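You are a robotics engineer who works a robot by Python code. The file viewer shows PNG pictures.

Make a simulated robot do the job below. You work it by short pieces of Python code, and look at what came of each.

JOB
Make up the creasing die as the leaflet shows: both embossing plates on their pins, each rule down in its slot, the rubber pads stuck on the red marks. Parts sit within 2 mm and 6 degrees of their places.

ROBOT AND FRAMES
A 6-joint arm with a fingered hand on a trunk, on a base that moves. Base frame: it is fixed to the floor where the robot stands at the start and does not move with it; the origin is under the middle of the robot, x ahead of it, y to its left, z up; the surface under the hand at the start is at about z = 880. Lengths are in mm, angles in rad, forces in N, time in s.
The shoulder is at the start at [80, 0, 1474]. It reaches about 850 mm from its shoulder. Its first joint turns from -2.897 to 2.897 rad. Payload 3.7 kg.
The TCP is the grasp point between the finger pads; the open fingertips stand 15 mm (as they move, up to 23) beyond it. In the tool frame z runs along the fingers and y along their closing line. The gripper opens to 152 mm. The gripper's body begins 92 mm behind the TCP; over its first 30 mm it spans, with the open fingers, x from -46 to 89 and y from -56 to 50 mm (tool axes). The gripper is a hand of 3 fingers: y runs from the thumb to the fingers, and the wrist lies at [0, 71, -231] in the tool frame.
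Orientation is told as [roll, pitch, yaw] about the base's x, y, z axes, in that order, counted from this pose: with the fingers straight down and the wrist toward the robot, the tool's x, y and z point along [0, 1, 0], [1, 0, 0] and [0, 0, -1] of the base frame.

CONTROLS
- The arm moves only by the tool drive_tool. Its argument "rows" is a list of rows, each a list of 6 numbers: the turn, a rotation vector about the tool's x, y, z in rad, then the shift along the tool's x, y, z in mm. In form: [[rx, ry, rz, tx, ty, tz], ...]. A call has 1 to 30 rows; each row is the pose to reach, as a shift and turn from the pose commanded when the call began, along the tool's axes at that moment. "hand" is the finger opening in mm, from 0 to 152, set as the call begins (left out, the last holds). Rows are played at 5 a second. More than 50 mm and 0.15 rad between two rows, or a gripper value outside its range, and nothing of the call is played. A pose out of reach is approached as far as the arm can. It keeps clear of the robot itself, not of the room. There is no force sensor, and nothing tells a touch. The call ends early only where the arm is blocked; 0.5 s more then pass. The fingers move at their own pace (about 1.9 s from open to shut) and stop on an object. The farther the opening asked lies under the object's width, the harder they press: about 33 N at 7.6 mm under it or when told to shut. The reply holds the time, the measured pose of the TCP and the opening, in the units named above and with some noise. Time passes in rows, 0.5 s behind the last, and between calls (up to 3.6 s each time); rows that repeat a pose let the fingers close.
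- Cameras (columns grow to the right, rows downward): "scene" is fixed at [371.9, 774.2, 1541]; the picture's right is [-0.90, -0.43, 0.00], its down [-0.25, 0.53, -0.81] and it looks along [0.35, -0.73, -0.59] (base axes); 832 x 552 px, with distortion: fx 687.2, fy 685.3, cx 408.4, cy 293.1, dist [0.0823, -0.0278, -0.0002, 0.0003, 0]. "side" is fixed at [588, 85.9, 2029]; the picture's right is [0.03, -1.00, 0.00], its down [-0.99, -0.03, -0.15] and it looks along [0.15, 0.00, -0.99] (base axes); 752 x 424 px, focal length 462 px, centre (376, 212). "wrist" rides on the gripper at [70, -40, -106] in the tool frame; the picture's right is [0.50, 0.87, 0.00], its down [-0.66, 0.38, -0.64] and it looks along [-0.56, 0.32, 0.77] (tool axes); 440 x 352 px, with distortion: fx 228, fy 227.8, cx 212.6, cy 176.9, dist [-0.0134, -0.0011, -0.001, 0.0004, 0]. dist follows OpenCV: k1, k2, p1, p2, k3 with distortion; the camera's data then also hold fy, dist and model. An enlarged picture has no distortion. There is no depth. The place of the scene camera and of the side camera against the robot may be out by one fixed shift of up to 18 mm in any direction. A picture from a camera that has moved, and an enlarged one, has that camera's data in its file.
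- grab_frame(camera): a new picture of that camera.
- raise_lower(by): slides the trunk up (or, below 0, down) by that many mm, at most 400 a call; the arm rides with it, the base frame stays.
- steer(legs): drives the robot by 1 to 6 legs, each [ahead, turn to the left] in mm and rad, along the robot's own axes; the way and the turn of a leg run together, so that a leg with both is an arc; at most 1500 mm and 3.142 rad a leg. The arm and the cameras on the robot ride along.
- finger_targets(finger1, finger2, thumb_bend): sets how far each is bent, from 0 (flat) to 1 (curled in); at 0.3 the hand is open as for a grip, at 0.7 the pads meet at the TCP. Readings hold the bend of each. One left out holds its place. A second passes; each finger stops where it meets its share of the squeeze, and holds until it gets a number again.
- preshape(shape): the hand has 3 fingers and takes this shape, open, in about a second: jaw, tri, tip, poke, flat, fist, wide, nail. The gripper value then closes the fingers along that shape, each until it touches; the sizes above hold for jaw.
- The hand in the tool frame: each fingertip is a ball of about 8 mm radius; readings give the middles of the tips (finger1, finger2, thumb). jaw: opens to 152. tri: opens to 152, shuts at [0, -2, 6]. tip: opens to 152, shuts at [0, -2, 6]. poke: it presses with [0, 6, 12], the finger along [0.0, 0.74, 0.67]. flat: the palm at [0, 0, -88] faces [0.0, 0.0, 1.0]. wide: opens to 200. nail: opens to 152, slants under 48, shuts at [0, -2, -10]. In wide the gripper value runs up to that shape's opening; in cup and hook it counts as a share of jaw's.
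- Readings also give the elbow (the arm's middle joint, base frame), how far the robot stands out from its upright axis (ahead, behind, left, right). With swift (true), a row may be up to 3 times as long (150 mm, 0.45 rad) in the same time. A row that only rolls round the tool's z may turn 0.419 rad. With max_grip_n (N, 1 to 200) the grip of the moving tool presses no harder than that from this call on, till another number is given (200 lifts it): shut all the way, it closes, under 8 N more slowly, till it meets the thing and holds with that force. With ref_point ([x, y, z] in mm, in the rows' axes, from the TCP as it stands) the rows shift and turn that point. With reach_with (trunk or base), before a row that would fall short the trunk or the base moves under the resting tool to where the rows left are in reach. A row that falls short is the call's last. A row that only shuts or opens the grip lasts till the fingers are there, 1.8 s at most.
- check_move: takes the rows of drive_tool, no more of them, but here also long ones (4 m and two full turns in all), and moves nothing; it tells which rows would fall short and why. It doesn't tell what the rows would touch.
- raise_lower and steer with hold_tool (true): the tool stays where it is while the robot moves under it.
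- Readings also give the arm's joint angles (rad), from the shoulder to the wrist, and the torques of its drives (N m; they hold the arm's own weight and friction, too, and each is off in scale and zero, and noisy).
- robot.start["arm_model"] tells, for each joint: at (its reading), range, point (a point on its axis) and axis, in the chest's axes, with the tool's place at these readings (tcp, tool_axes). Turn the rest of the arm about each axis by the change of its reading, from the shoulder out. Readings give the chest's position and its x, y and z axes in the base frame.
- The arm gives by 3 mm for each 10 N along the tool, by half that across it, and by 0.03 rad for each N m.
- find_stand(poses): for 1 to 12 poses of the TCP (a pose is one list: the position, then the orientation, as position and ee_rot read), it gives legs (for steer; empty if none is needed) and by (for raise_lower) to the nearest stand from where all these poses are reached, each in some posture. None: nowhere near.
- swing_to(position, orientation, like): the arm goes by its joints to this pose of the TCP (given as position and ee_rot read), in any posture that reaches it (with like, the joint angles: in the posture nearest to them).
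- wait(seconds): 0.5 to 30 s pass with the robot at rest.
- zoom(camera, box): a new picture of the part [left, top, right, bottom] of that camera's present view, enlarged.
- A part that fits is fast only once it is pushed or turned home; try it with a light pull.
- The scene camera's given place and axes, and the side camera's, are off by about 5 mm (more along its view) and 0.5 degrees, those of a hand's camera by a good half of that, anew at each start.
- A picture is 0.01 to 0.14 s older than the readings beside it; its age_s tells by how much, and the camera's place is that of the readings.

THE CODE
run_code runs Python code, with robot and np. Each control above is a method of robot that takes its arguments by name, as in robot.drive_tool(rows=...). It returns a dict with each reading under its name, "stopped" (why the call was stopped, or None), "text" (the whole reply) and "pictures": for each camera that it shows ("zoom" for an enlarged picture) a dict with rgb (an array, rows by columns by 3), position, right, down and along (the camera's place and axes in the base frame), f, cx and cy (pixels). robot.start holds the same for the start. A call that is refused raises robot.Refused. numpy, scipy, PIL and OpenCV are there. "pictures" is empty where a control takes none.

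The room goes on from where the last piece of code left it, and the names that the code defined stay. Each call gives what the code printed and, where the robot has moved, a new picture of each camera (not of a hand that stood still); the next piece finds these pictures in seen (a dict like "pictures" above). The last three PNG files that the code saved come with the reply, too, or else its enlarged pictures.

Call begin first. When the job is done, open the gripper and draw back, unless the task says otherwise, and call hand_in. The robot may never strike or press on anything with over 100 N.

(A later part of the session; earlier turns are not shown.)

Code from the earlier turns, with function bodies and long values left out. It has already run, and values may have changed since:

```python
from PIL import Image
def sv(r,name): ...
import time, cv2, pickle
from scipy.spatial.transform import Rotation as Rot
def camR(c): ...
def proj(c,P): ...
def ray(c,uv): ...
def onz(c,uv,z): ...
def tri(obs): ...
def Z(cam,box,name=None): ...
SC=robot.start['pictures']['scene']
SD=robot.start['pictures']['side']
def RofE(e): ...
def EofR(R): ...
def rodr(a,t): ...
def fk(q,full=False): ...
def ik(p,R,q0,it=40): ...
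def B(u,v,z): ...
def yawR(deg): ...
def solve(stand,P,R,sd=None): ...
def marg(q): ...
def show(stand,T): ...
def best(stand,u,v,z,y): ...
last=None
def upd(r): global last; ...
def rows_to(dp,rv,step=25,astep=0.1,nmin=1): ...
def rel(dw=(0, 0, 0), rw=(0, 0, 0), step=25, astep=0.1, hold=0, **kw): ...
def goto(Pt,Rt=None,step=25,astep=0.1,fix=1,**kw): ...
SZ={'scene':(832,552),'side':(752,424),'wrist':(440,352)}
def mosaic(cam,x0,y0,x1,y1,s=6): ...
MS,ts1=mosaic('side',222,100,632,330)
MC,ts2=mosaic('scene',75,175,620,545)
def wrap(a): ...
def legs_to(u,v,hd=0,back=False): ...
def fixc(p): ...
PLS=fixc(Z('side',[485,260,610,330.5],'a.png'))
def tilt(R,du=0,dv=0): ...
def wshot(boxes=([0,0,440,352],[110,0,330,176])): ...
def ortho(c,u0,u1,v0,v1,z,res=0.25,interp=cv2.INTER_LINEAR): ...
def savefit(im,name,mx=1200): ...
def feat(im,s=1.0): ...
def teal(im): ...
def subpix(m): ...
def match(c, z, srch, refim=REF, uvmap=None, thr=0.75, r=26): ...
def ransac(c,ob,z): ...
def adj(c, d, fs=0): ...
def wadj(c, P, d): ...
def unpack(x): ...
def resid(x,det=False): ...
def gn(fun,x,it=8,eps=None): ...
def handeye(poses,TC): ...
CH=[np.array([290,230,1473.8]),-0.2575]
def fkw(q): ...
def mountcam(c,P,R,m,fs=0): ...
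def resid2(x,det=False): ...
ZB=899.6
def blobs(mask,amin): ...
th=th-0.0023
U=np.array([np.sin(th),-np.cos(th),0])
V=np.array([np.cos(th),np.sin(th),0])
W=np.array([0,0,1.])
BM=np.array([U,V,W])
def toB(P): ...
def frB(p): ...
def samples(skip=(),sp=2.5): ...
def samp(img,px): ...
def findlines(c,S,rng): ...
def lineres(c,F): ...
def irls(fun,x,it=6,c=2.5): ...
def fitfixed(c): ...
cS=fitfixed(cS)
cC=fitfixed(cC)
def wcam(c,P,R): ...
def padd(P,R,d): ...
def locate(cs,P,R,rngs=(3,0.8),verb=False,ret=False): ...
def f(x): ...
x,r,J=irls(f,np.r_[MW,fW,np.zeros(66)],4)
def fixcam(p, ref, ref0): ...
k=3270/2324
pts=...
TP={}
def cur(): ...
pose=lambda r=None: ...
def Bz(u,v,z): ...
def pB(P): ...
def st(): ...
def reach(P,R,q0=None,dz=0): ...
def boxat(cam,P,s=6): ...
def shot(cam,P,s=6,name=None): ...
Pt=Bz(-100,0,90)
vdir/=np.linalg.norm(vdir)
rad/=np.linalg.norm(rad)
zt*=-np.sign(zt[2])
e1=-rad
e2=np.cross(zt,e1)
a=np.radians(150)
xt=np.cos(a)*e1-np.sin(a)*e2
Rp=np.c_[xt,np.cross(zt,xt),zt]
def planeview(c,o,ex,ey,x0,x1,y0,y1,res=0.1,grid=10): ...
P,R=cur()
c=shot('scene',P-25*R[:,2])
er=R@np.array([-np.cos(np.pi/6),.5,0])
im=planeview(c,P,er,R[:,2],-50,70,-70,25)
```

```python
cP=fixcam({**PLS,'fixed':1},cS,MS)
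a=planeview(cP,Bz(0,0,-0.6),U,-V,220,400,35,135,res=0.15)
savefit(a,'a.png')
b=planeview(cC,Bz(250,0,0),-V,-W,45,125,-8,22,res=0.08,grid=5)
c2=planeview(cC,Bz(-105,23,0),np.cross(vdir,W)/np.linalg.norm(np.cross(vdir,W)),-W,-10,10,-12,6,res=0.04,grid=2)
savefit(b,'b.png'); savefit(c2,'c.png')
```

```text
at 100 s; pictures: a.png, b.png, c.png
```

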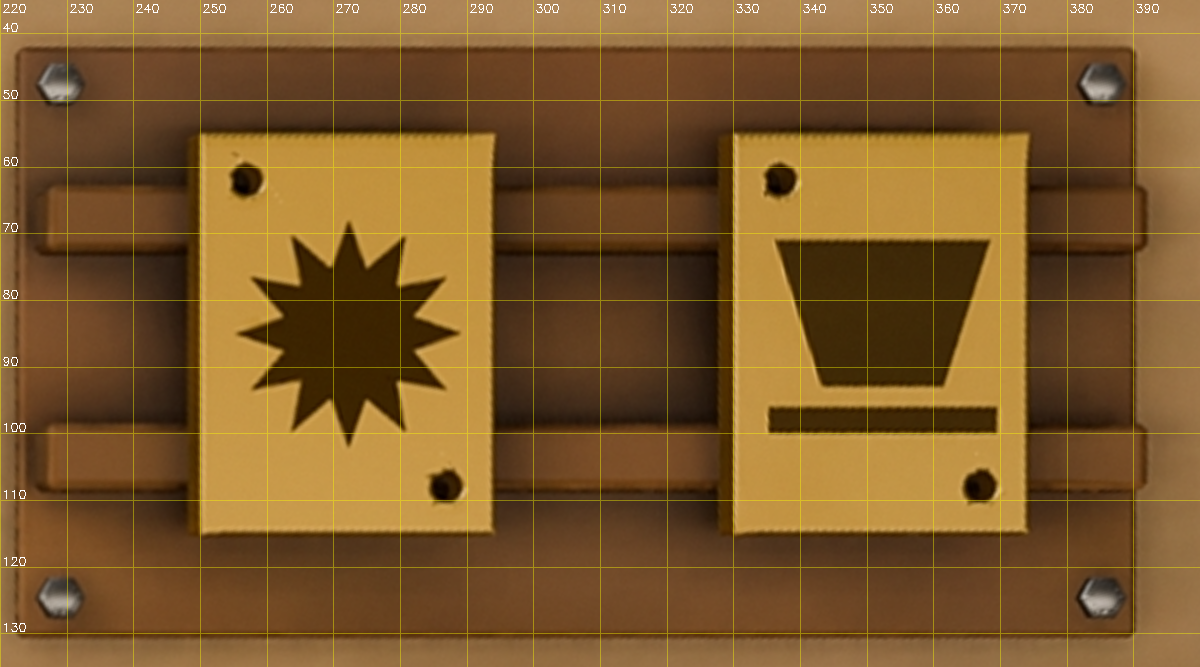

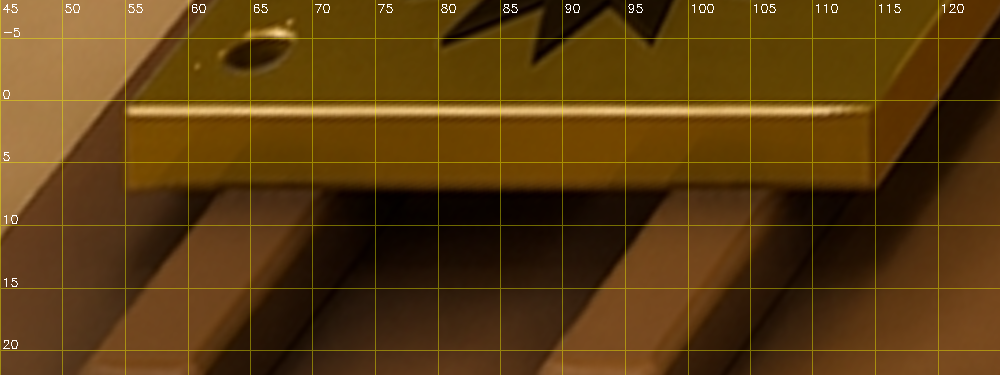

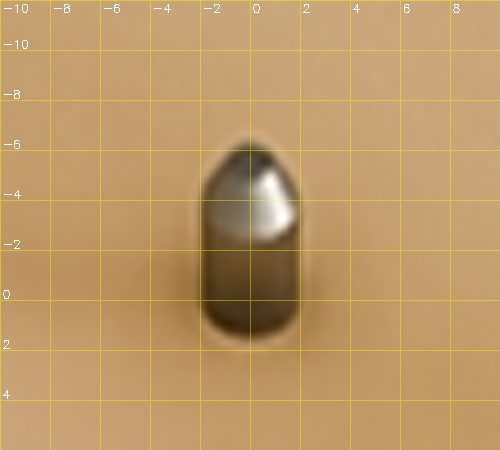

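```python
def elbow(q,dz=0):
    Rb=Rot.from_euler('z',CH[1]).as_matrix(); return pB(Rb@fk(q,True)[2][2]+CH[0]+[0,0,dz])
qs=np.array([0.3,0.5,0,1.3,-0.5,-1.5,-2.3])
for dz in (-80,-130,-170):
    print(dz)
    for u,v,z in [(352,-102,3),(352,-102,70),(272,-102,3),(-90,-17,5),(-90,-17,70),(40,-17,5),(40,-17,70)]:
        q,ok,m=reach(Bz(u,v,z),yawR(120),qs,dz); print('  ',u,v,z,np.round(q,2),m,np.round(elbow(q,dz)))
```

```text
-80
   352 -102 3 [ 0.99  0.71  0.    0.91 -0.05 -0.92 -3.  ] -1 [  71. -282.  257.]
   352 -102 70 [ 0.99  0.72  0.    1.14 -0.04 -1.16 -3.  ] -1 [  73. -281.  259.]
   272 -102 3 [ 0.89  0.46  0.    1.35 -0.11 -1.13 -2.97] 0.03 [   7. -303.  204.]
   -90 -17 5 [-0.04  0.23  0.    1.73 -0.61 -1.58 -2.18] 0.42 [-140. -308.  169.]
   -90 -17 70 [-0.04  0.3   0.    1.89 -0.62 -1.77 -2.31] 0.23 [-141. -286.  178.]
   40 -17 5 [ 0.3   0.28  0.    1.66 -0.46 -1.4  -2.44] 0.56 [ -98. -298.  175.]
   40 -17 70 [ 0.3   0.34  0.    1.82 -0.45 -1.6  -2.54] 0.4 [ -92. -279.  184.]
-130
   352 -102 3 [ 0.99  0.71  0.    1.1  -0.04 -1.11 -3.  ] -1 [  72. -282.  207.]
   352 -102 70 [ 0.99  0.76  0.    1.26 -0.04 -1.32 -3.  ] -1 [  81. -276.  220.]
   272 -102 3 [ 0.89  0.49  0.    1.49 -0.11 -1.3  -2.99] 0.01 [  14. -297.  160.]
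   -90 -17 5 [-0.04  0.28  0.    1.86 -0.62 -1.73 -2.28] 0.28 [-141. -292.  125.]
   -90 -17 70 [-0.04  0.38  0.    1.98 -0.65 -1.91 -2.42] 0.09 [-142. -261.  139.]
   40 -17 5 [ 0.3   0.32  0.    1.79 -0.45 -1.56 -2.52] 0.45 [ -93. -284.  131.]
   40 -17 70 [ 0.3   0.42  0.    1.91 -0.46 -1.76 -2.62] 0.25 [ -85. -257.  146.]
-170
   352 -102 3 [ 0.99  0.73  0.    1.2  -0.04 -1.24 -3.  ] -1 [  76. -279.  174.]
   352 -102 70 [ 0.99  0.81  0.    1.32 -0.04 -1.43 -3.  ] -1 [  90. -270.  193.]
   272 -102 3 [ 0.89  0.54  0.    1.58 -0.1  -1.42 -3.  ] -1 [  23. -290.  128.]
   -90 -17 5 [-0.04  0.33  0.    1.94 -0.63 -1.84 -2.36] 0.16 [-142. -274.   93.]
   -90 -17 70 [-0.04  0.46  0.    2.04 -0.68 -2.01 -2.51] -1 [-143. -238.  113.]
   40 -17 5 [ 0.3   0.38  0.    1.87 -0.45 -1.68 -2.58] 0.33 [ -89. -268.   99.]
   40 -17 70 [ 0.3   0.49  0.    1.97 -0.47 -1.87 -2.68] 0.14 [ -78. -236.  120.]
at 100 s; pictures: none, as the robot has not moved
```

```python
goto(Bz(-20,-40,130),yawR(120),fix=0,hand=62); st()
def rebase():
    CH[0]=np.array(last['chest position'],float)+[0,0,-0.6]; a=last['chest axes'][0]; CH[1]=np.arctan2(a[1],a[0])
def wtiles(boxes): return [fixc(Z('wrist',b)) for b in boxes]
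WB=([0,0,440,352],[100,10,320,186])
def register(boxes=WB):
    # correct the chest's place from the wrist camera's view of the board
    P0,R0_=cur(); cs=wtiles(boxes); P,R=P0,R0_
    ob=ransac_new(wcam(cs[0],P,R))
    if ob is not None: P,R=ob(P,R)
    P,R=locate(cs,P,R,verb=True)
    rv=Rot.from_matrix(R@R0_.T).as_rotvec(); print('reg',np.round((P-P0)@BM.T,2),np.round(rv@BM.T*1000,1))
    CH[1]+=rv[2]; CH[0]=CH[0]+P-cur()[0]
REFB=feat(ortho(cS,-170,150,-130,130,ZB,0.5))
def ransac_new(c):
    o=ortho(c,-185,165,-145,145,ZB,0.5); f=feat(o); bad=cv2.dilate((teal(o)|(o.astype(int).sum(2)<30)).astype(np.uint8),np.ones((9,9)))>0
    f=np.clip(f,0,1)-1; f[bad]=0; m=cv2.matchTemplate(f,np.clip(REFB,0,1)-1,cv2.TM_CCORR); s=subpix(m)
    if s is None: return None
    d=-(s[0]-30)*.5*U+(s[1]-30)*.5*V; print('coarse',np.round(d@BM.T,1))
    return lambda P,R:(P+d,R)
L=legs_to(22,-505); print(L)
upd(robot.steer(legs=L)); rebase(); st(); print(last['robot x, y, heading'],toB(CH[0]),np.degrees(CH[1]-th))
```

```text
t 101.7 uvz [-18.46 -38.79 129.71] yaw 120.18 tilt [0.11 0.32] w 60.9 q [0.162, 0.22, 0.0, 1.92, -0.522, -1.635, -2.428] tips [[34.4, 19.5, 6.3], [-33.8, 19.7, 5.3], [-0.4, -39.1, 5.9]]
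[[0, -1.6055925208771917], [155.70111976414833, 0], [0, 1.603729120834025]]
t 110.7 uvz [164.96 -56.68 129.37] yaw 116.25 tilt [0.02 0.18] w 60.9 q [0.162, 0.222, 0.0, 1.916, -0.522, -1.637, -2.426] tips [[34.4, 19.5, 6.3], [-33.8, 19.7, 5.3], [-0.4, -39.1, 5.9]]
[242.4, 85.7, -0.326] [  18.0033 -508.3435 1473.5   ] -3.7100668973342543
at 111 s; pictures: scene, wrist, side
```

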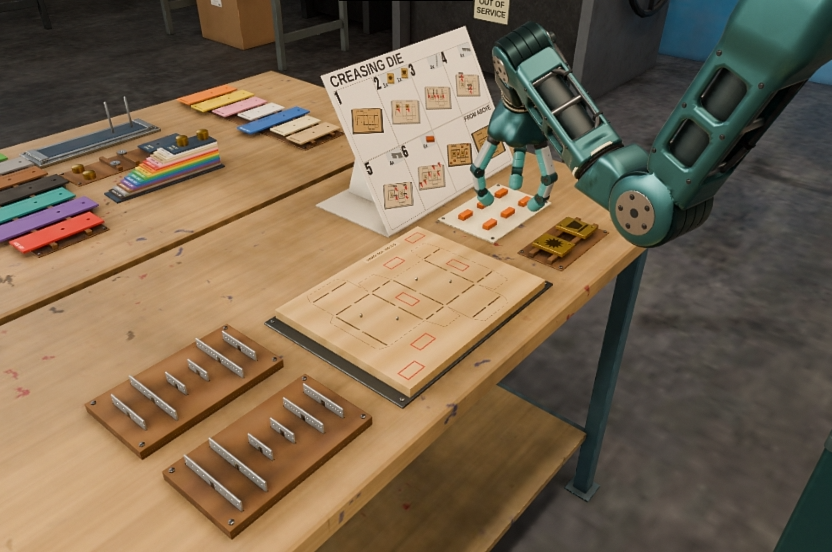

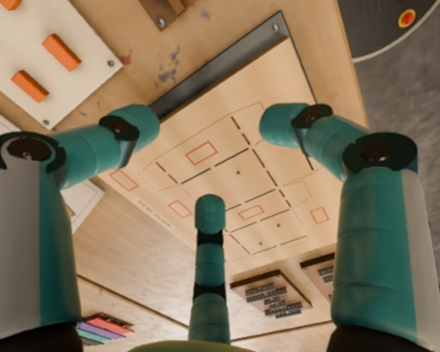

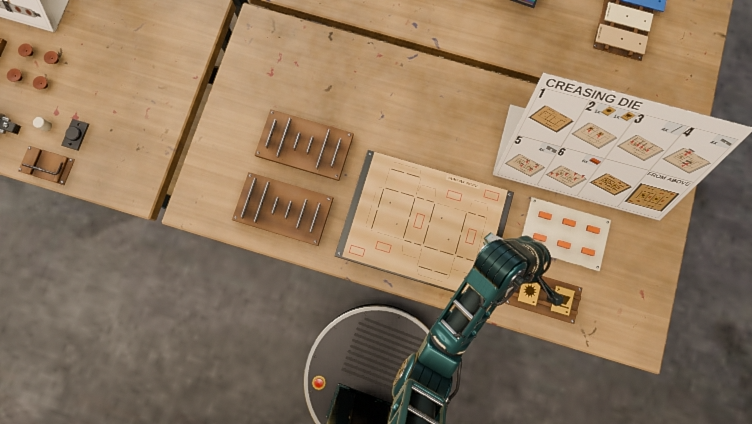

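```python
goto(Bz(30,-10,50),yawR(120),fix=1); st(); register(); st()
for dz in (0,-60):
    print(dz)
    for u,v,z in [(352,-102,3),(352,-102,60),(272,-102,3),(-90,-17,5),(-90,-17,50),(40,-17,5),(40,-17,50)]:
        q,ok,m=reach(Bz(u,v,z),yawR(120),qs,dz); print('  ',u,v,z,np.round(q,2),m,np.round(elbow(q,dz)))
```

```text
t 113.0 uvz [30.24 -9.15 50.84] yaw 120.29 tilt [-0.19 -0.08] w 60.9 q [-0.202, 0.271, 0.0, 1.536, -0.634, -1.513, -2.021] tips [[34.4, 19.5, 6.3], [-33.8, 19.7, 5.3], [-0.4, -39.1, 5.9]]
coarse [0.7 1.4 0. ]
locate n [163, 159] d [-0.45  0.2  -0.59] [-0.4 -0.9  2.8] med 0.18 sd [0.02 0.02 0.01]
reg [ 0.3   1.58 -0.59] [-0.4 -0.9  2.8]
t 113.0 uvz [30.54 -7.57 50.25] yaw 120.45 tilt [-0.19 -0.08] w 60.9 q [-0.202, 0.271, 0.0, 1.536, -0.634, -1.513, -2.021] tips [[34.4, 19.5, 6.3], [-33.8, 19.7, 5.3], [-0.4, -39.1, 5.9]]
0
   352 -102 3 [ 0.68  0.29  0.    1.33 -0.24 -0.96 -2.77] 0.23 [ 113. -331.  256.]
   352 -102 60 [ 0.68  0.29  0.    1.54 -0.21 -1.17 -2.82] 0.18 [ 114. -330.  257.]
   272 -102 3 [ 0.51  0.13  0.    1.55 -0.34 -1.07 -2.59] 0.41 [  68. -359.  240.]
   -90 -17 5 [-0.5   0.36  0.    1.24 -0.7  -1.53 -1.65] 0.48 [ -40. -290.  266.]
   -90 -17 50 [-0.5   0.35  0.    1.41 -0.7  -1.66 -1.76] 0.34 [ -39. -291.  265.]
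   40 -17 5 [-0.18  0.24  0.    1.41 -0.65 -1.38 -1.94] 0.63 [  11. -314.  250.]
   40 -17 50 [-0.18  0.24  0.    1.58 -0.63 -1.52 -2.04] 0.49 [  11. -313.  250.]
-60
   352 -102 3 [ 0.68  0.29  0.    1.55 -0.21 -1.18 -2.82] 0.18 [ 114. -330.  197.]
   352 -102 60 [ 0.68  0.33  0.    1.71 -0.2  -1.37 -2.87] 0.14 [ 122. -321.  202.]
   272 -102 3 [ 0.51  0.15  0.    1.75 -0.31 -1.28 -2.67] 0.33 [  71. -355.  181.]
   -90 -17 5 [-0.5   0.36  0.    1.46 -0.7  -1.71 -1.79] 0.3 [ -40. -290.  206.]
   -90 -17 50 [-0.5   0.38  0.    1.59 -0.72 -1.83 -1.9 ] 0.18 [ -43. -283.  210.]
   40 -17 5 [-0.18  0.25  0.    1.63 -0.63 -1.56 -2.07] 0.45 [  10. -311.  191.]
   40 -17 50 [-0.18  0.28  0.    1.76 -0.64 -1.69 -2.16] 0.32 [   9. -300.  195.]
at 113 s; pictures: scene, wrist, side, 162_zoom.png, 163_zoom.png
```

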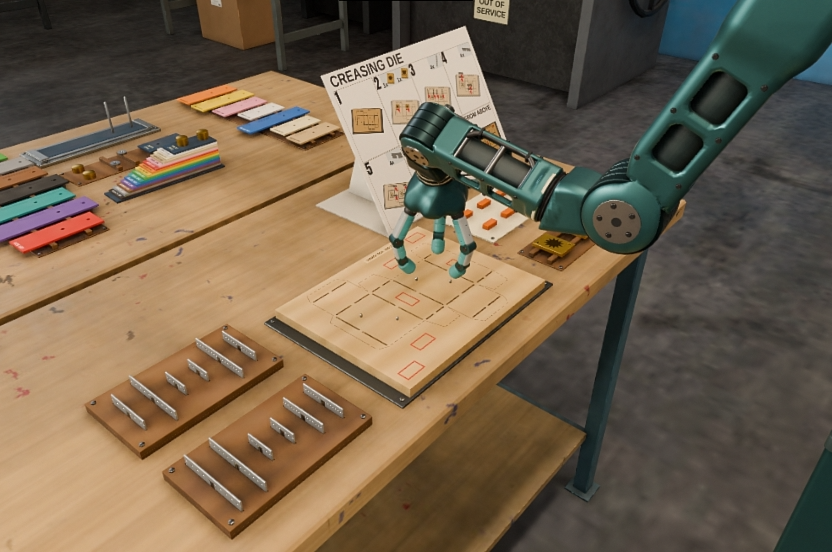

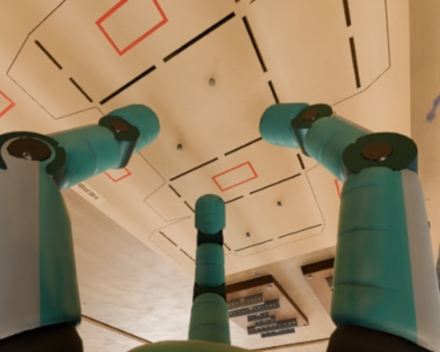

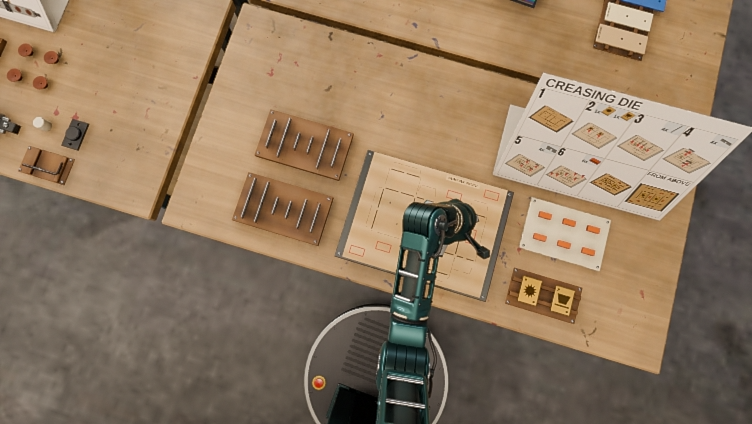

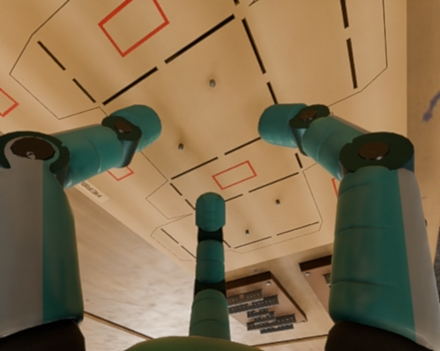

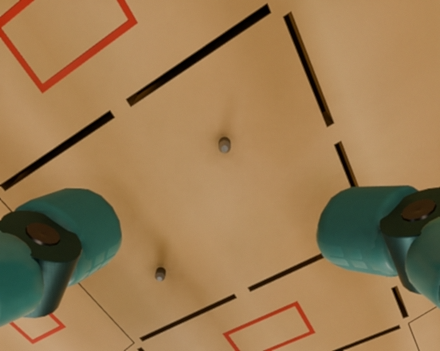

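```python
def relB(d=(0,0,0),r=(0,0,0),**kw): return rel(np.array(d,float)@BM,np.array(r,float)@BM,**kw)
def loc(boxes=([60,0,380,256],),verb=False):
    cs=wtiles(boxes); P,R=locate(cs,*cur(),rngs=(2,0.7),verb=verb); return P,R,cs
def desc(P,R):
    e=EofR(R); return 'uvz %s yaw %.2f tilt %s'%(np.round(pB(P),2),np.degrees(wrap(e[2]-th)),np.round(np.degrees(BM@R[:,2])[:2],2))
goto(Bz(-10,20,22),yawR(120),fix=1,hand=14); upd(robot.wait(seconds=.5))
goto(Bz(-25,10,21),yawR(120),fix=1)
P,R,cs=loc(verb=True); print(desc(P,R))
for d in [(0.3,0,0),(0.3,0,0),(-0.3,0,0),(0,0.3,0),(0,0.3,0),(0,-0.3,0),(0,0,-2),(0,0,-2)]+[(0,0,-1)]*5+[(0,0,8)]:
    relB(d); P,R,cs=loc(); print(d,desc(P,R),'| fk',np.round(pB(cur()[0]),2),[t[2] for t in last['fingertips']],last['joint torques'])
Image.fromarray(cs[0]['rgb']).save('a.png')
```

```text
locate n [145] d [-0.29 -0.48  0.23] [-1.1 -0.2  0. ] med 0.15 sd [0.02 0.02 0.02]
uvz [-24.8    9.83  21.92] yaw 119.95 tilt [-0.14 -0.14]
(0.3, 0, 0) uvz [-24.49   9.94  21.97] yaw 119.95 tilt [-0.18 -0.17] | fk [-24.51  10.31  21.69] [5.8, 6.4, 7.0] [-0.86, 8.46, -0.84, 5.41, -0.65, 0.42, -0.27]
(0.3, 0, 0) uvz [-24.63   9.99  22.04] yaw 119.95 tilt [-0.17 -0.15] | fk [-24.51  10.31  21.69] [5.8, 6.4, 7.0] [-0.94, 9.01, -0.74, 5.0, -0.57, 0.43, -0.27]
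(-0.3, 0, 0) uvz [-24.63  10.01  21.53] yaw 119.96 tilt [-0.18 -0.16] | fk [-24.47  10.06  20.35] [5.8, 6.4, 7.0] [-1.12, 8.87, -0.38, 5.21, -0.64, 0.49, -0.18]
(0, 0.3, 0) uvz [-24.54  10.28  20.93] yaw 119.95 tilt [-0.18 -0.14] | fk [-24.47  10.06  20.35] [5.8, 6.4, 7.0] [-1.2, 8.33, -0.57, 5.76, -0.55, 0.42, -0.36]
(0, 0.3, 0) uvz [-24.58  10.2   21.01] yaw 119.95 tilt [-0.18 -0.14] | fk [-24.47  10.06  20.35] [5.8, 6.4, 7.0] [-1.16, 8.41, -1.39, 5.68, -0.7, 0.35, -0.36]
(0, -0.3, 0) uvz [-24.53  10.2   20.95] yaw 119.95 tilt [-0.18 -0.15] | fk [-24.47  10.06  20.35] [5.8, 6.4, 7.0] [-0.59, 8.33, -0.65, 5.49, -0.69, 0.44, -0.31]
(0, 0, -2) uvz [-25.33   9.63  18.8 ] yaw 119.96 tilt [-0.17 -0.16] | fk [-25.37   9.41  17.37] [5.8, 6.4, 7.0] [-1.05, 8.93, -0.24, 5.67, -0.69, 0.54, -0.28]
(0, 0, -2) uvz [-25.72   9.28  16.47] yaw 119.95 tilt [-0.17 -0.17] | fk [-25.97   9.43  16.15] [5.8, 6.4, 7.0] [-0.85, 8.04, -0.33, 5.61, -0.65, 0.37, -0.36]
(0, 0, -1) uvz [-25.45   9.48  16.13] yaw 119.95 tilt [-0.17 -0.17] | fk [-25.11   9.34  14.81] [5.8, 6.4, 7.0] [-1.34, 8.04, -0.53, 5.19, -0.69, 0.48, -0.22]
(0, 0, -1) uvz [-25.53   9.42  15.41] yaw 119.95 tilt [-0.17 -0.16] | fk [-25.23   9.77  14.85] [5.8, 6.4, 7.0] [-1.04, 8.36, -1.28, 5.62, -0.56, 0.39, -0.3]
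(0, 0, -1) uvz [-25.37   9.52  15.05] yaw 119.95 tilt [-0.14 -0.12] | fk [-25.42  10.25  14.61] [5.8, 6.4, 5.7] [-1.06, 7.66, -0.85, 4.63, -0.42, 0.45, -0.21]
(0, 0, -1) uvz [-25.09   9.69  14.68] yaw 119.93 tilt [-0.08  0.02] | fk [-25.68  10.27  14.  ] [5.8, 6.4, 5.7] [-2.07, 5.59, -0.6, 4.47, -0.12, 0.22, -0.3]
(0, 0, -1) uvz [-25.42   9.5   14.51] yaw 119.94 tilt [-0.07 -0.01] | fk [-25.68  10.21  13.47] [5.8, 6.4, 5.7] [-0.14, 6.66, -0.82, 3.18, -0.04, 0.57, -0.09]
(0, 0, 8) uvz [-25.96  11.25  19.29] yaw 119.97 tilt [-0.16 -0.12] | fk [-25.85  11.17  19.61] [5.1, 6.4, 6.2] [-0.95, 8.44, -1.08, 4.44, -0.53, 0.28, -0.27]
at 122 s; pictures: scene, wrist, side, a.png
```

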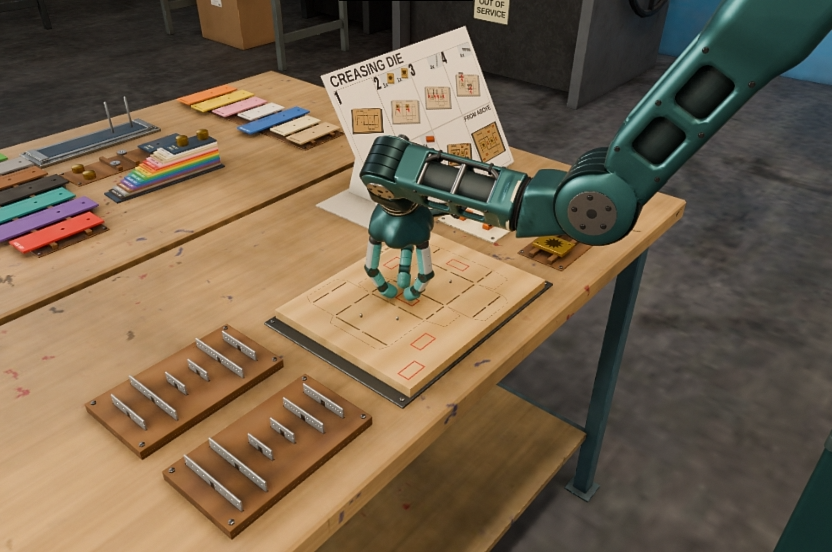

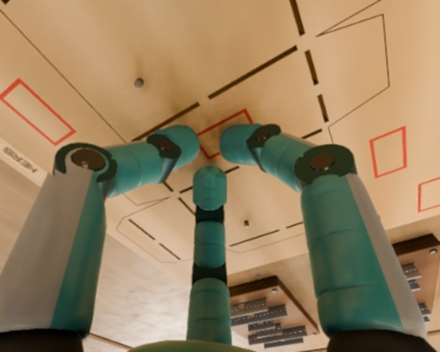

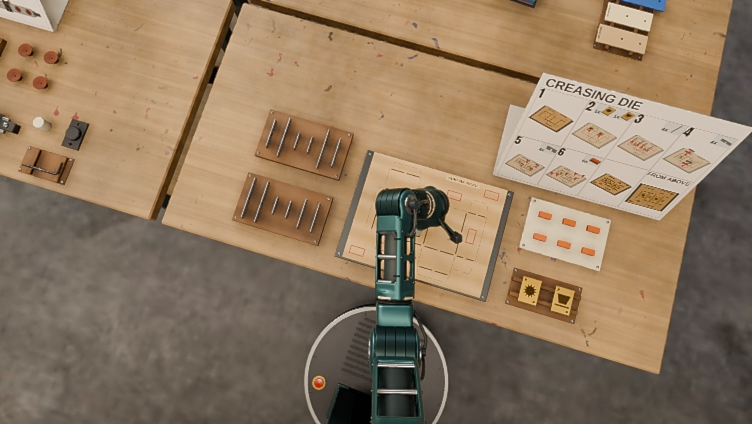

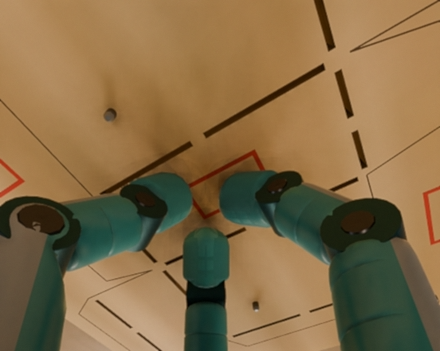

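```python
relB((0,0,14))
def meas(tag):
    P,R,cs=loc(); print(tag,desc(P,R),'t',last['time'],last['chest position']); return P,R
meas('start')
for w_ in (0.5,1,3): upd(robot.wait(seconds=w_)); meas('wait')
for d in [(2,0,0),(1,0,0),(.5,0,0),(.5,0,0),(-.5,0,0),(-.5,0,0),(-1,0,0),(-2,0,0),(0,2,0),(0,1,0),(0,.5,0),(0,.5,0),(0,-.5,0),(0,-.5,0),(0,-1,0),(0,-2,0),(0,0,-2),(0,0,-2),(0,0,-1),(0,0,-1)]:
    relB(d); meas(str(d))
upd(robot.wait(seconds=2)); meas('wait')
```

```text
start uvz [-26.29  10.13  32.64] yaw 119.97 tilt [-0.17 -0.1 ] t 122.7 [242.6, 84.0, 1474.2]
wait uvz [-25.98  10.25  32.81] yaw 119.95 tilt [-0.18 -0.16] t 123.2 [242.7, 83.9, 1474.2]
wait uvz [-25.98   9.98  32.72] yaw 119.95 tilt [-0.18 -0.15] t 124.2 [242.6, 83.9, 1474.2]
wait uvz [-26.    10.02  32.74] yaw 119.95 tilt [-0.18 -0.15] t 127.2 [242.6, 83.9, 1474.2]
(2, 0, 0) uvz [-24.41  10.09  33.18] yaw 119.98 tilt [-0.18 -0.12] t 127.8 [242.6, 83.8, 1474.2]
(1, 0, 0) uvz [-23.43   9.92  33.69] yaw 119.96 tilt [-0.16 -0.16] t 128.3 [242.6, 83.9, 1474.2]
(0.5, 0, 0) uvz [-22.34   9.89  33.72] yaw 119.96 tilt [-0.18 -0.15] t 128.6 [242.6, 83.8, 1474.2]
(0.5, 0, 0) uvz [-22.31   9.99  33.57] yaw 119.96 tilt [-0.17 -0.16] t 129.0 [242.6, 83.9, 1474.2]
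(-0.5, 0, 0) uvz [-21.61  10.55  33.52] yaw 119.96 tilt [-0.18 -0.17] t 129.3 [242.6, 83.9, 1474.2]
(-0.5, 0, 0) uvz [-21.98  10.47  33.65] yaw 119.95 tilt [-0.17 -0.15] t 129.7 [242.6, 83.8, 1474.2]
(-1, 0, 0) uvz [-22.73   9.99  33.41] yaw 119.94 tilt [-0.17 -0.17] t 130.1 [242.6, 83.9, 1474.2]
(-2, 0, 0) uvz [-25.06  10.67  33.25] yaw 119.96 tilt [-0.18 -0.17] t 130.6 [242.6, 83.9, 1474.2]
(0, 2, 0) uvz [-25.67  10.48  33.14] yaw 119.97 tilt [-0.16 -0.18] t 131.0 [242.6, 83.8, 1474.2]
(0, 1, 0) uvz [-25.15  12.76  33.22] yaw 119.96 tilt [-0.17 -0.15] t 131.5 [242.6, 83.8, 1474.2]
(0, 0.5, 0) uvz [-25.63  13.67  33.29] yaw 119.96 tilt [-0.18 -0.13] t 131.8 [242.7, 83.9, 1474.2]
(0, 0.5, 0) uvz [-25.24  13.56  32.44] yaw 119.98 tilt [-0.16 -0.18] t 132.3 [242.6, 83.9, 1474.2]
(0, -0.5, 0) uvz [-25.29  13.92  32.27] yaw 119.95 tilt [-0.18 -0.14] t 132.8 [242.6, 83.9, 1474.2]
(0, -0.5, 0) uvz [-25.71  13.53  32.12] yaw 119.96 tilt [-0.17 -0.15] t 133.1 [242.6, 83.9, 1474.2]
(0, -1, 0) uvz [-25.66  13.5   32.55] yaw 119.95 tilt [-0.18 -0.16] t 133.5 [242.6, 83.9, 1474.2]
(0, -2, 0) uvz [-25.25  10.78  32.77] yaw 119.95 tilt [-0.17 -0.17] t 134.1 [242.5, 83.9, 1474.2]
(0, 0, -2) uvz [-25.4   10.61  30.89] yaw 119.96 tilt [-0.16 -0.21] t 134.6 [242.6, 83.9, 1474.2]
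(0, 0, -2) uvz [-25.41  10.58  29.19] yaw 119.97 tilt [-0.17 -0.16] t 135.1 [242.6, 83.9, 1474.2]
(0, 0, -1) uvz [-25.31  10.54  28.12] yaw 119.96 tilt [-0.17 -0.17] t 135.6 [242.6, 83.9, 1474.2]
(0, 0, -1) uvz [-25.32  10.55  27.06] yaw 119.95 tilt [-0.17 -0.16] t 136.1 [242.6, 83.9, 1474.2]
wait uvz [-25.31  10.55  26.43] yaw 119.96 tilt [-0.18 -0.15] t 138.1 [242.6, 83.9, 1474.2]
at 138 s; pictures: scene, wrist, side, 245_zoom.png, 247_zoom.png, 249_zoom.png
```

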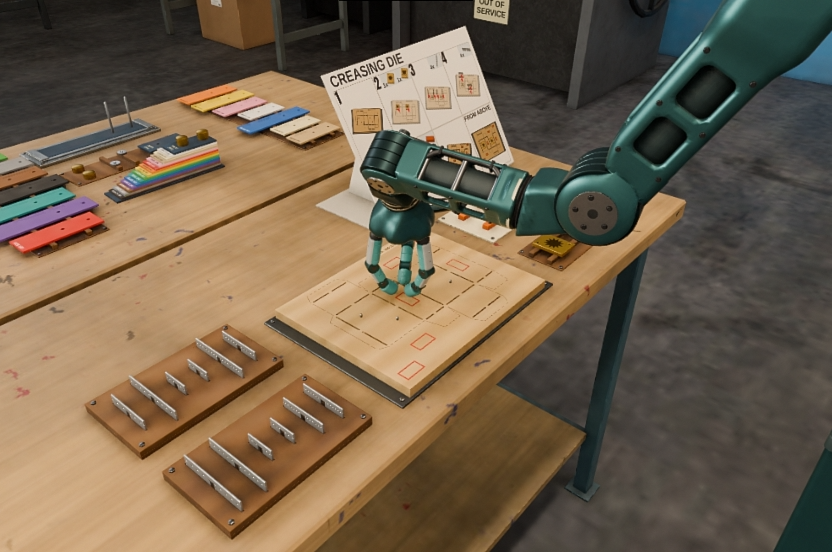

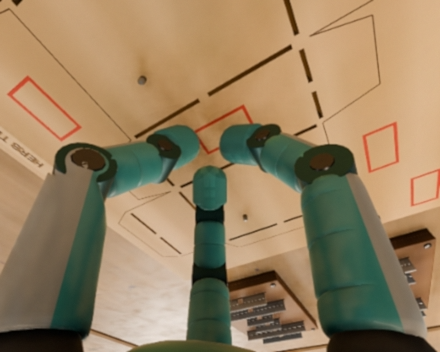

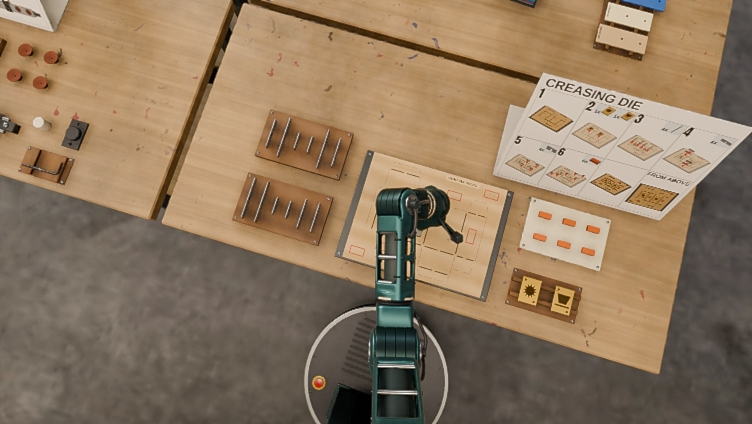

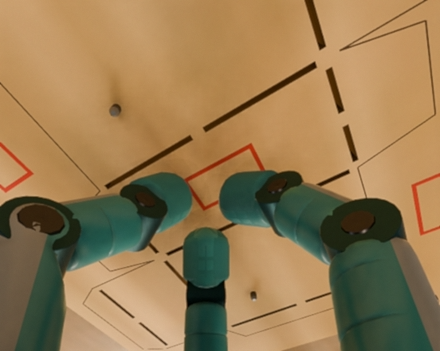

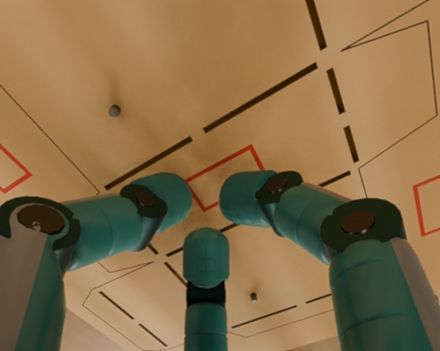

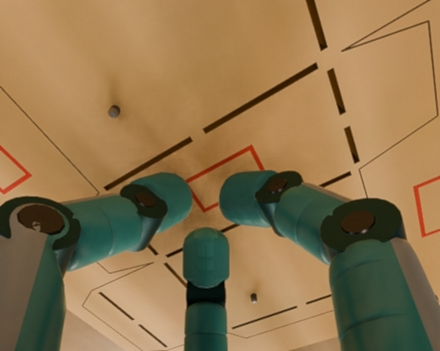

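```python
def nopic(): Image.fromarray(np.zeros((8,8,3),np.uint8)).save('n.png')
relB((0,0,10)); upd(robot.wait(seconds=1.5)); Pp,Rp_=meas('start')
for d in [(2,0,0),(.5,0,0),(.5,0,0),(-.5,0,0),(-.5,0,0),(-.5,0,0),(.3,0,0),(0,2,0),(0,.5,0),(0,.5,0),(0,-.5,0),(0,-.5,0),(0,-.5,0),(0,.3,0),(0,0,-3),(0,0,-3),(0,0,-2),(0,0,-1),(0,0,-1),(0,0,0),(0,0,0),(0,0,-3)]:
    relB(d); upd(robot.wait(seconds=1.5)); P,R,cs=loc(); print(d,np.round((P-Pp)@BM.T,2),desc(P,R)); Pp=P
nopic()
```

```text
start uvz [-25.39  10.79  36.54] yaw 119.96 tilt [-0.17 -0.16] t 140.2 [242.6, 83.9, 1474.2]
(2, 0, 0) [ 1.38 -0.12 -0.09] uvz [-24.02  10.68  36.45] yaw 119.95 tilt [-0.17 -0.15]
(0.5, 0, 0) [ 1.37 -0.08  0.93] uvz [-22.65  10.59  37.37] yaw 119.96 tilt [-0.17 -0.16]
(0.5, 0, 0) [-0.82 -0.63 -0.1 ] uvz [-23.47   9.96  37.27] yaw 119.96 tilt [-0.17 -0.16]
(-0.5, 0, 0) [ 0.   -0.01 -0.01] uvz [-23.47   9.96  37.27] yaw 119.96 tilt [-0.17 -0.16]
(-0.5, 0, 0) [ 0. -0. -0.] uvz [-23.46   9.96  37.27] yaw 119.96 tilt [-0.17 -0.16]
(-0.5, 0, 0) [0.   0.   0.01] uvz [-23.46   9.96  37.27] yaw 119.96 tilt [-0.17 -0.16]
(0.3, 0, 0) [ 0. -0. -0.] uvz [-23.46   9.95  37.27] yaw 119.96 tilt [-0.17 -0.16]
(0, 2, 0) [-0.57  2.17  0.9 ] uvz [-24.03  12.13  38.17] yaw 119.96 tilt [-0.16 -0.16]
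(0, 0.5, 0) [-0.01  0.03  0.03] uvz [-24.04  12.16  38.2 ] yaw 119.96 tilt [-0.17 -0.16]
(0, 0.5, 0) [ 0.09  1.41 -0.11] uvz [-23.95  13.56  38.09] yaw 119.96 tilt [-0.17 -0.16]
(0, -0.5, 0) [-0.8  -0.61 -0.03] uvz [-24.75  12.96  38.06] yaw 119.95 tilt [-0.17 -0.15]
(0, -0.5, 0) [ 0.61 -0.72 -0.06] uvz [-24.15  12.24  38.  ] yaw 119.95 tilt [-0.17 -0.15]
(0, -0.5, 0) [ 0.   -0.03 -0.03] uvz [-24.14  12.22  37.97] yaw 119.96 tilt [-0.17 -0.16]
(0, 0.3, 0) [-0.01  0.01  0.01] uvz [-24.15  12.23  37.98] yaw 119.96 tilt [-0.17 -0.16]
(0, 0, -3) [-0.05 -0.07 -4.09] uvz [-24.21  12.16  33.89] yaw 119.96 tilt [-0.17 -0.16]
(0, 0, -3) [-0.04  0.01 -3.09] uvz [-24.25  12.17  30.8 ] yaw 119.96 tilt [-0.17 -0.16]
(0, 0, -2) [-0.68  0.76 -2.08] uvz [-24.93  12.93  28.72] yaw 119.95 tilt [-0.17 -0.15]
(0, 0, -1) [ 0.61 -0.72 -1.04] uvz [-24.32  12.21  27.67] yaw 119.96 tilt [-0.17 -0.15]
(0, 0, -1) [-0.03 -0.12 -0.85] uvz [-24.35  12.09  26.82] yaw 119.96 tilt [-0.17 -0.16]
(0, 0, 0) [-0.    0.01  0.01] uvz [-24.35  12.11  26.83] yaw 119.96 tilt [-0.17 -0.15]
(0, 0, 0) [-0.01 -0.    0.  ] uvz [-24.36  12.11  26.83] yaw 119.96 tilt [-0.17 -0.15]
(0, 0, -3) [ 0.61 -0.8  -2.8 ] uvz [-23.75  11.3   24.03] yaw 119.96 tilt [-0.17 -0.15]
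at 183 s; pictures: scene, wrist, side, n.png
```

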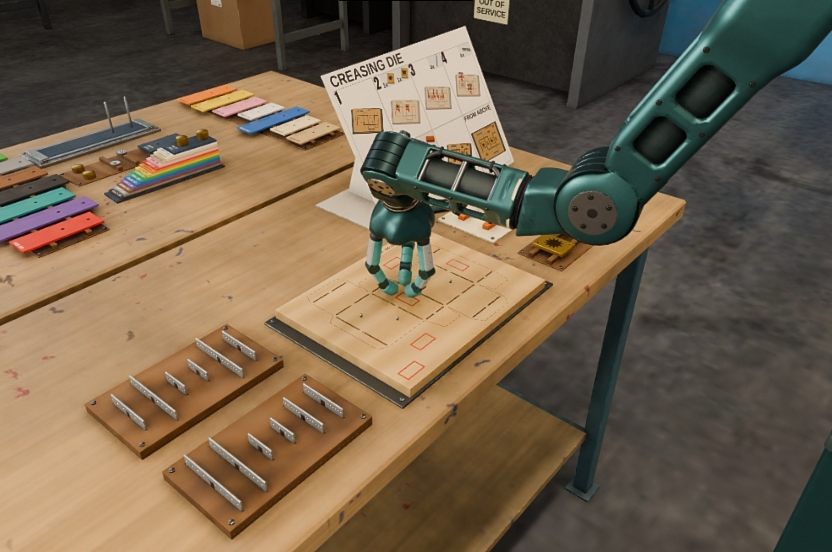

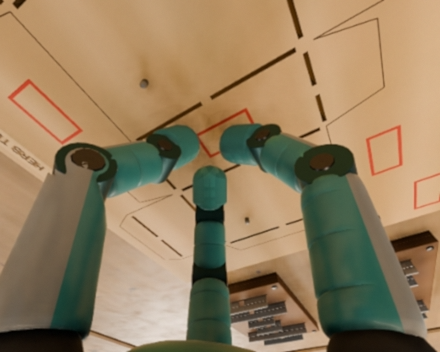

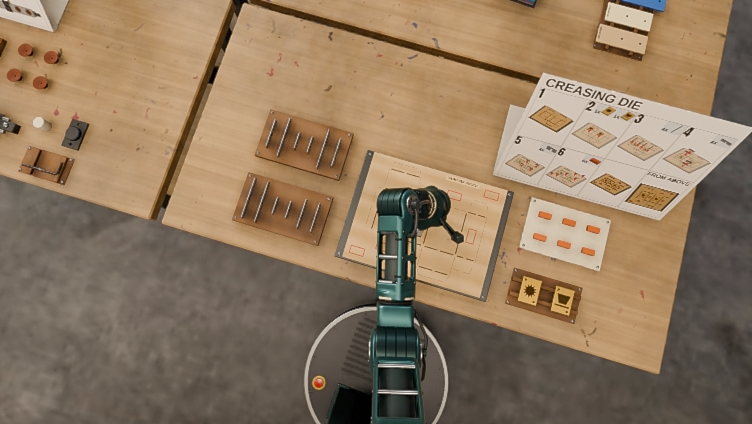

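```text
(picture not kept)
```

```python
relB((0,0,10)); upd(robot.wait(seconds=1.5)); Pp,Rp_=meas('start')
for r_ in [(.2,0,0)]*6+[(-1.2,0,0)]+[(0,.2,0)]*6+[(0,-1.2,0)]+[(0,0,.2)]*6+[(0,0,-1.2)]:
    relB(r=np.radians(r_)); upd(robot.wait(seconds=1.2)); P,R,cs=loc(); print(r_,np.round((P-Pp)@BM.T,2),np.round(np.degrees(Rot.from_matrix(R@Rp_.T).as_rotvec())@BM.T,2),desc(P,R),last['ee_rot']); Pp,Rp_=P,R
nopic()
```

```text
start uvz [-23.53  11.91  34.28] yaw 119.96 tilt [-0.17 -0.16] t 184.8 [242.6, 83.9, 1474.2]
(0.2, 0, 0) [0.06 0.09 0.92] [ 0.32 -0.38  0.  ] uvz [-23.47  11.99  35.2 ] yaw 119.96 tilt [0.21 0.17] [-0.002, 0.006, 1.834]
(0.2, 0, 0) [-0.71  0.76 -0.08] [-0.  0.  0.] uvz [-24.18  12.76  35.12] yaw 119.96 tilt [0.21 0.16] [-0.002, 0.006, 1.834]
(0.2, 0, 0) [-0.15  0.15 -0.07] [ 0.38  0.32 -0.  ] uvz [-24.33  12.9   35.05] yaw 119.95 tilt [-0.11  0.54] [-0.01, 0.003, 1.831]
(0.2, 0, 0) [ 0.02 -0.04 -0.  ] [0. 0. 0.] uvz [-24.31  12.87  35.05] yaw 119.95 tilt [-0.11  0.55] [-0.01, 0.003, 1.831]
(0.2, 0, 0) [ 0.69 -0.61 -0.06] [ 0.32 -0.38  0.  ] uvz [-23.61  12.26  34.99] yaw 119.96 tilt [0.27 0.86] [-0.012, 0.013, 1.831]
(0.2, 0, 0) [ 0.   -0.02  0.  ] [0. 0. 0.] uvz [-23.61  12.23  34.99] yaw 119.96 tilt [0.27 0.86] [-0.012, 0.013, 1.831]
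(-1.2, 0, 0) [ 1.07 -0.49 -0.83] [-0.91  0.31  0.  ] uvz [-22.54  11.74  34.16] yaw 119.96 tilt [-0.04 -0.05] [-0.001, -0.002, 1.833]
(0, 0.2, 0) [ 0.01  0.02 -0.01] [-0.  0.  0.] uvz [-22.52  11.76  34.15] yaw 119.96 tilt [-0.04 -0.05] [-0.001, -0.002, 1.833]
(0, 0.2, 0) [-0.68  0.77 -0.09] [-0. -0.  0.] uvz [-23.21  12.54  34.06] yaw 119.96 tilt [-0.03 -0.05] [-0.001, -0.002, 1.833]
(0, 0.2, 0) [-0.21  0.05  0.93] [ 0.07  0.71 -0.01] uvz [-23.42  12.59  34.99] yaw 119.96 tilt [-0.74  0.02] [-0.007, -0.008, 1.833]
(0, 0.2, 0) [-0.13 -1.34 -0.05] [-0.01  0.    0.  ] uvz [-23.55  11.25  34.94] yaw 119.96 tilt [-0.74  0.01] [-0.007, -0.008, 1.833]
(0, 0.2, 0) [ 0.01 -0.04 -0.01] [ 0.  0. -0.] uvz [-23.54  11.21  34.93] yaw 119.96 tilt [-0.74  0.01] [-0.007, -0.008, 1.833]
(0, 0.2, 0) [-0.14 -0.04 -0.07] [-0.33  0.38  0.01] uvz [-23.67  11.17  34.87] yaw 119.96 tilt [-1.12 -0.32] [-0.005, -0.019, 1.831]
(0, -1.2, 0) [-0.38  0.83 -0.08] [ 0.27 -1.09  0.  ] uvz [-24.05  12.01  34.79] yaw 119.96 tilt [-0.03 -0.05] [0.0, 0.0, 1.833]
(0, 0, 0.2) [-0.06  0.03  0.  ] [ 0.  0. -0.] uvz [-24.11  12.03  34.79] yaw 119.96 tilt [-0.03 -0.04] [0.0, 0.0, 1.833]
(0, 0, 0.2) [ 0.01 -0.01 -0.01] [-0.  0.  0.] uvz [-24.1   12.02  34.79] yaw 119.96 tilt [-0.04 -0.05] [0.0, 0.0, 1.833]
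(0, 0, 0.2) [-0.04  0.02 -0.1 ] [-0.01 -0.01  0.5 ] uvz [-24.14  12.04  34.69] yaw 120.46 tilt [-0.02 -0.05] [-0.001, 0.0, 1.841]
(0, 0, 0.2) [0.   0.03 0.03] [0.   0.01 0.  ] uvz [-24.14  12.07  34.71] yaw 120.47 tilt [-0.03 -0.05] [-0.001, 0.0, 1.841]
(0, 0, 0.2) [ 0.   -0.01 -0.  ] [ 0.  0. -0.] uvz [-24.14  12.06  34.71] yaw 120.46 tilt [-0.03 -0.05] [-0.001, 0.0, 1.841]
(0, 0, 0.2) [ 0.62 -0.72 -1.08] [-0.   0.   0.5] uvz [-23.52  11.34  33.63] yaw 120.96 tilt [-0.03 -0.05] [0.0, -0.001, 1.851]
(0, 0, -1.2) [0.71 0.69 0.95] [-0. -0. -1.] uvz [-22.81  12.03  34.59] yaw 119.97 tilt [-0.03 -0.05] [-0.001, 0.001, 1.832]
at 219 s; pictures: scene, wrist, side, n.png
```

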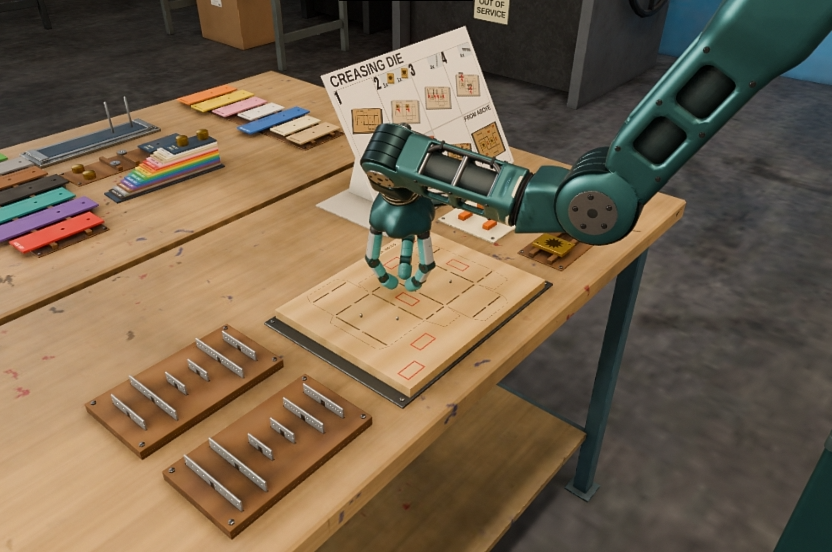

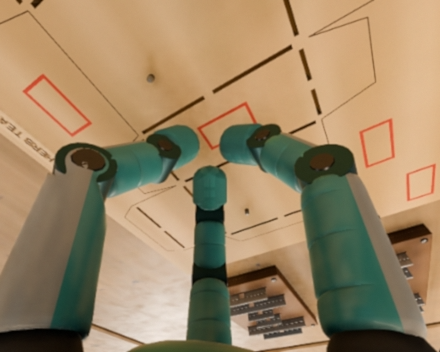

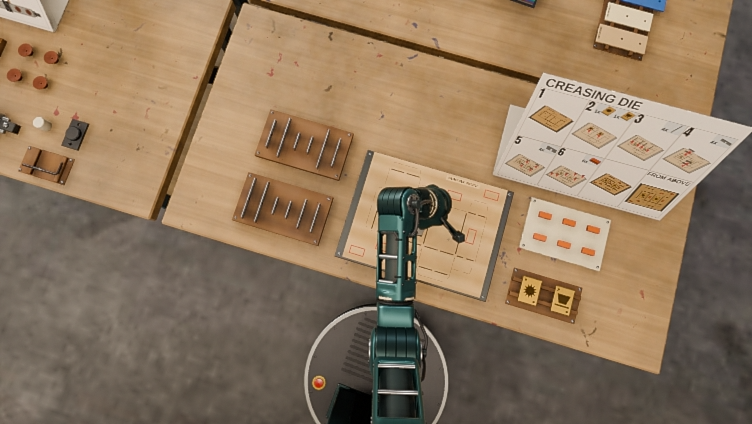

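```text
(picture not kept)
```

```python
Pp,Rp_=meas('start')
for by in (-1,-1,-2,-0.5,-4,-3,2,0.5,9):
    upd(robot.raise_lower(by=by)); t0=last['time']; upd(robot.wait(seconds=1.0)); CH[0][2]+=by; P,R,cs=loc(); print(by,np.round((P-Pp)@BM.T,2),desc(P,R),t0,last['chest position'],last['joint angles']); Pp,Rp_=P,R
nopic()
```

```text
start uvz [-22.81  12.03  34.59] yaw 119.97 tilt [-0.03 -0.05] t 218.8 [242.6, 83.9, 1474.2]
-1 [-0.04  0.03 -1.09] uvz [-22.85  12.06  33.5 ] yaw 119.96 tilt [-0.03 -0.04] 219.3 [242.6, 83.9, 1474.2] [-0.325, 0.365, 0.0, 1.328, -0.672, -1.497, -1.848]
-1 [-0.04  0.02 -1.09] uvz [-22.89  12.08  32.41] yaw 119.97 tilt [-0.02 -0.05] 220.9 [242.6, 83.9, 1474.2] [-0.325, 0.365, 0.0, 1.323, -0.672, -1.494, -1.847]
-2 [-0.05  0.06 -1.94] uvz [-22.95  12.14  30.47] yaw 119.97 tilt [-0.02 -0.04] 222.6 [241.9, 83.8, 1471.0] [-0.325, 0.365, 0.0, 1.326, -0.672, -1.497, -1.848]
-0.5 [ 0.01 -0.03 -0.05] uvz [-22.94  12.1   30.42] yaw 119.97 tilt [-0.03 -0.05] 224.1 [241.9, 83.8, 1471.0] [-0.325, 0.365, 0.0, 1.326, -0.672, -1.497, -1.848]
-4 [-0.04  0.01 -4.05] uvz [-22.98  12.11  26.38] yaw 119.97 tilt [-0.02 -0.05] 225.6 [242.3, 84.0, 1467.7] [-0.325, 0.365, 0.0, 1.323, -0.672, -1.494, -1.847]
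-3 [-0.03  0.03 -3.08] uvz [-23.01  12.14  23.3 ] yaw 119.96 tilt [-0.02 -0.05] 227.1 [242.2, 83.9, 1464.4] [-0.325, 0.365, 0.0, 1.321, -0.672, -1.494, -1.847]
2 [-0.06  0.06  1.88] uvz [-23.07  12.2   25.18] yaw 119.97 tilt [-0.02 -0.05] 228.7 [242.2, 83.9, 1464.4] [-0.325, 0.365, 0.0, 1.328, -0.672, -1.499, -1.85]
0.5 [ 0.01 -0.    0.01] uvz [-23.06  12.2   25.19] yaw 119.97 tilt [-0.02 -0.05] 230.2 [242.2, 83.9, 1464.4] [-0.325, 0.365, 0.0, 1.328, -0.672, -1.499, -1.85]
9 [-0.09  0.09  9.21] uvz [-23.15  12.29  34.39] yaw 119.97 tilt [-0.03 -0.05] 232.1 [242.3, 84.8, 1472.3] [-0.325, 0.365, 0.0, 1.332, -0.672, -1.501, -1.852]
at 233 s; pictures: scene, wrist, side, n.png
```

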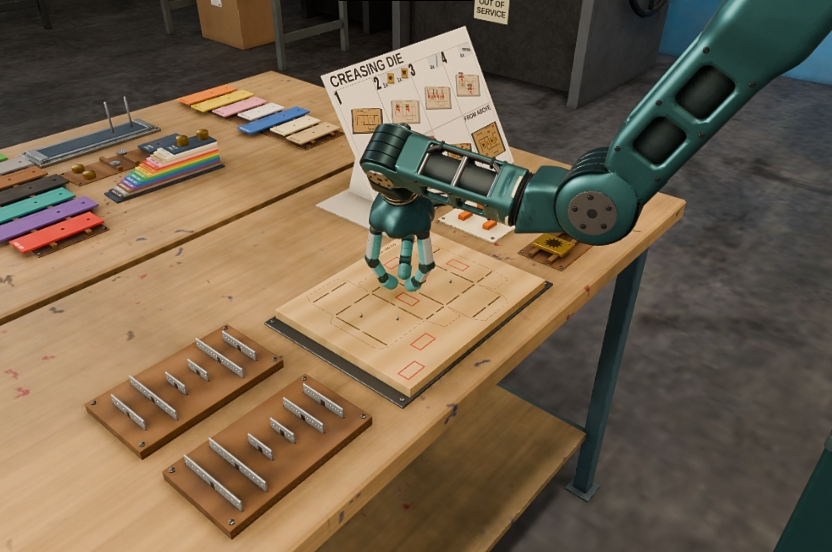

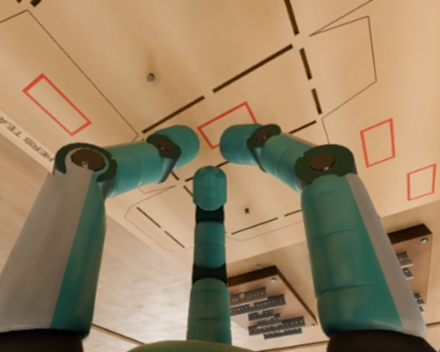

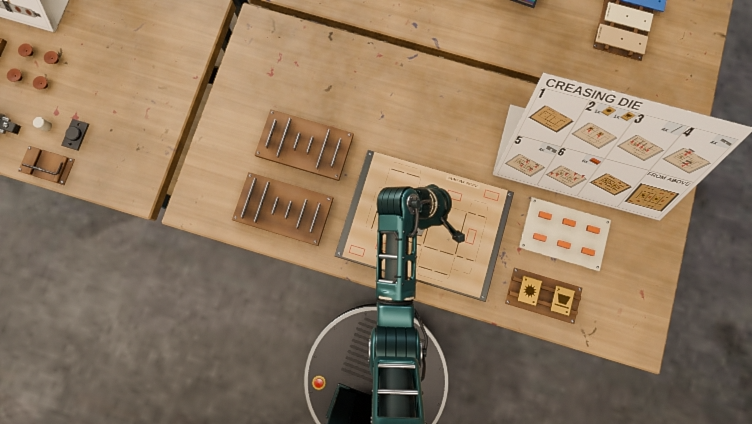

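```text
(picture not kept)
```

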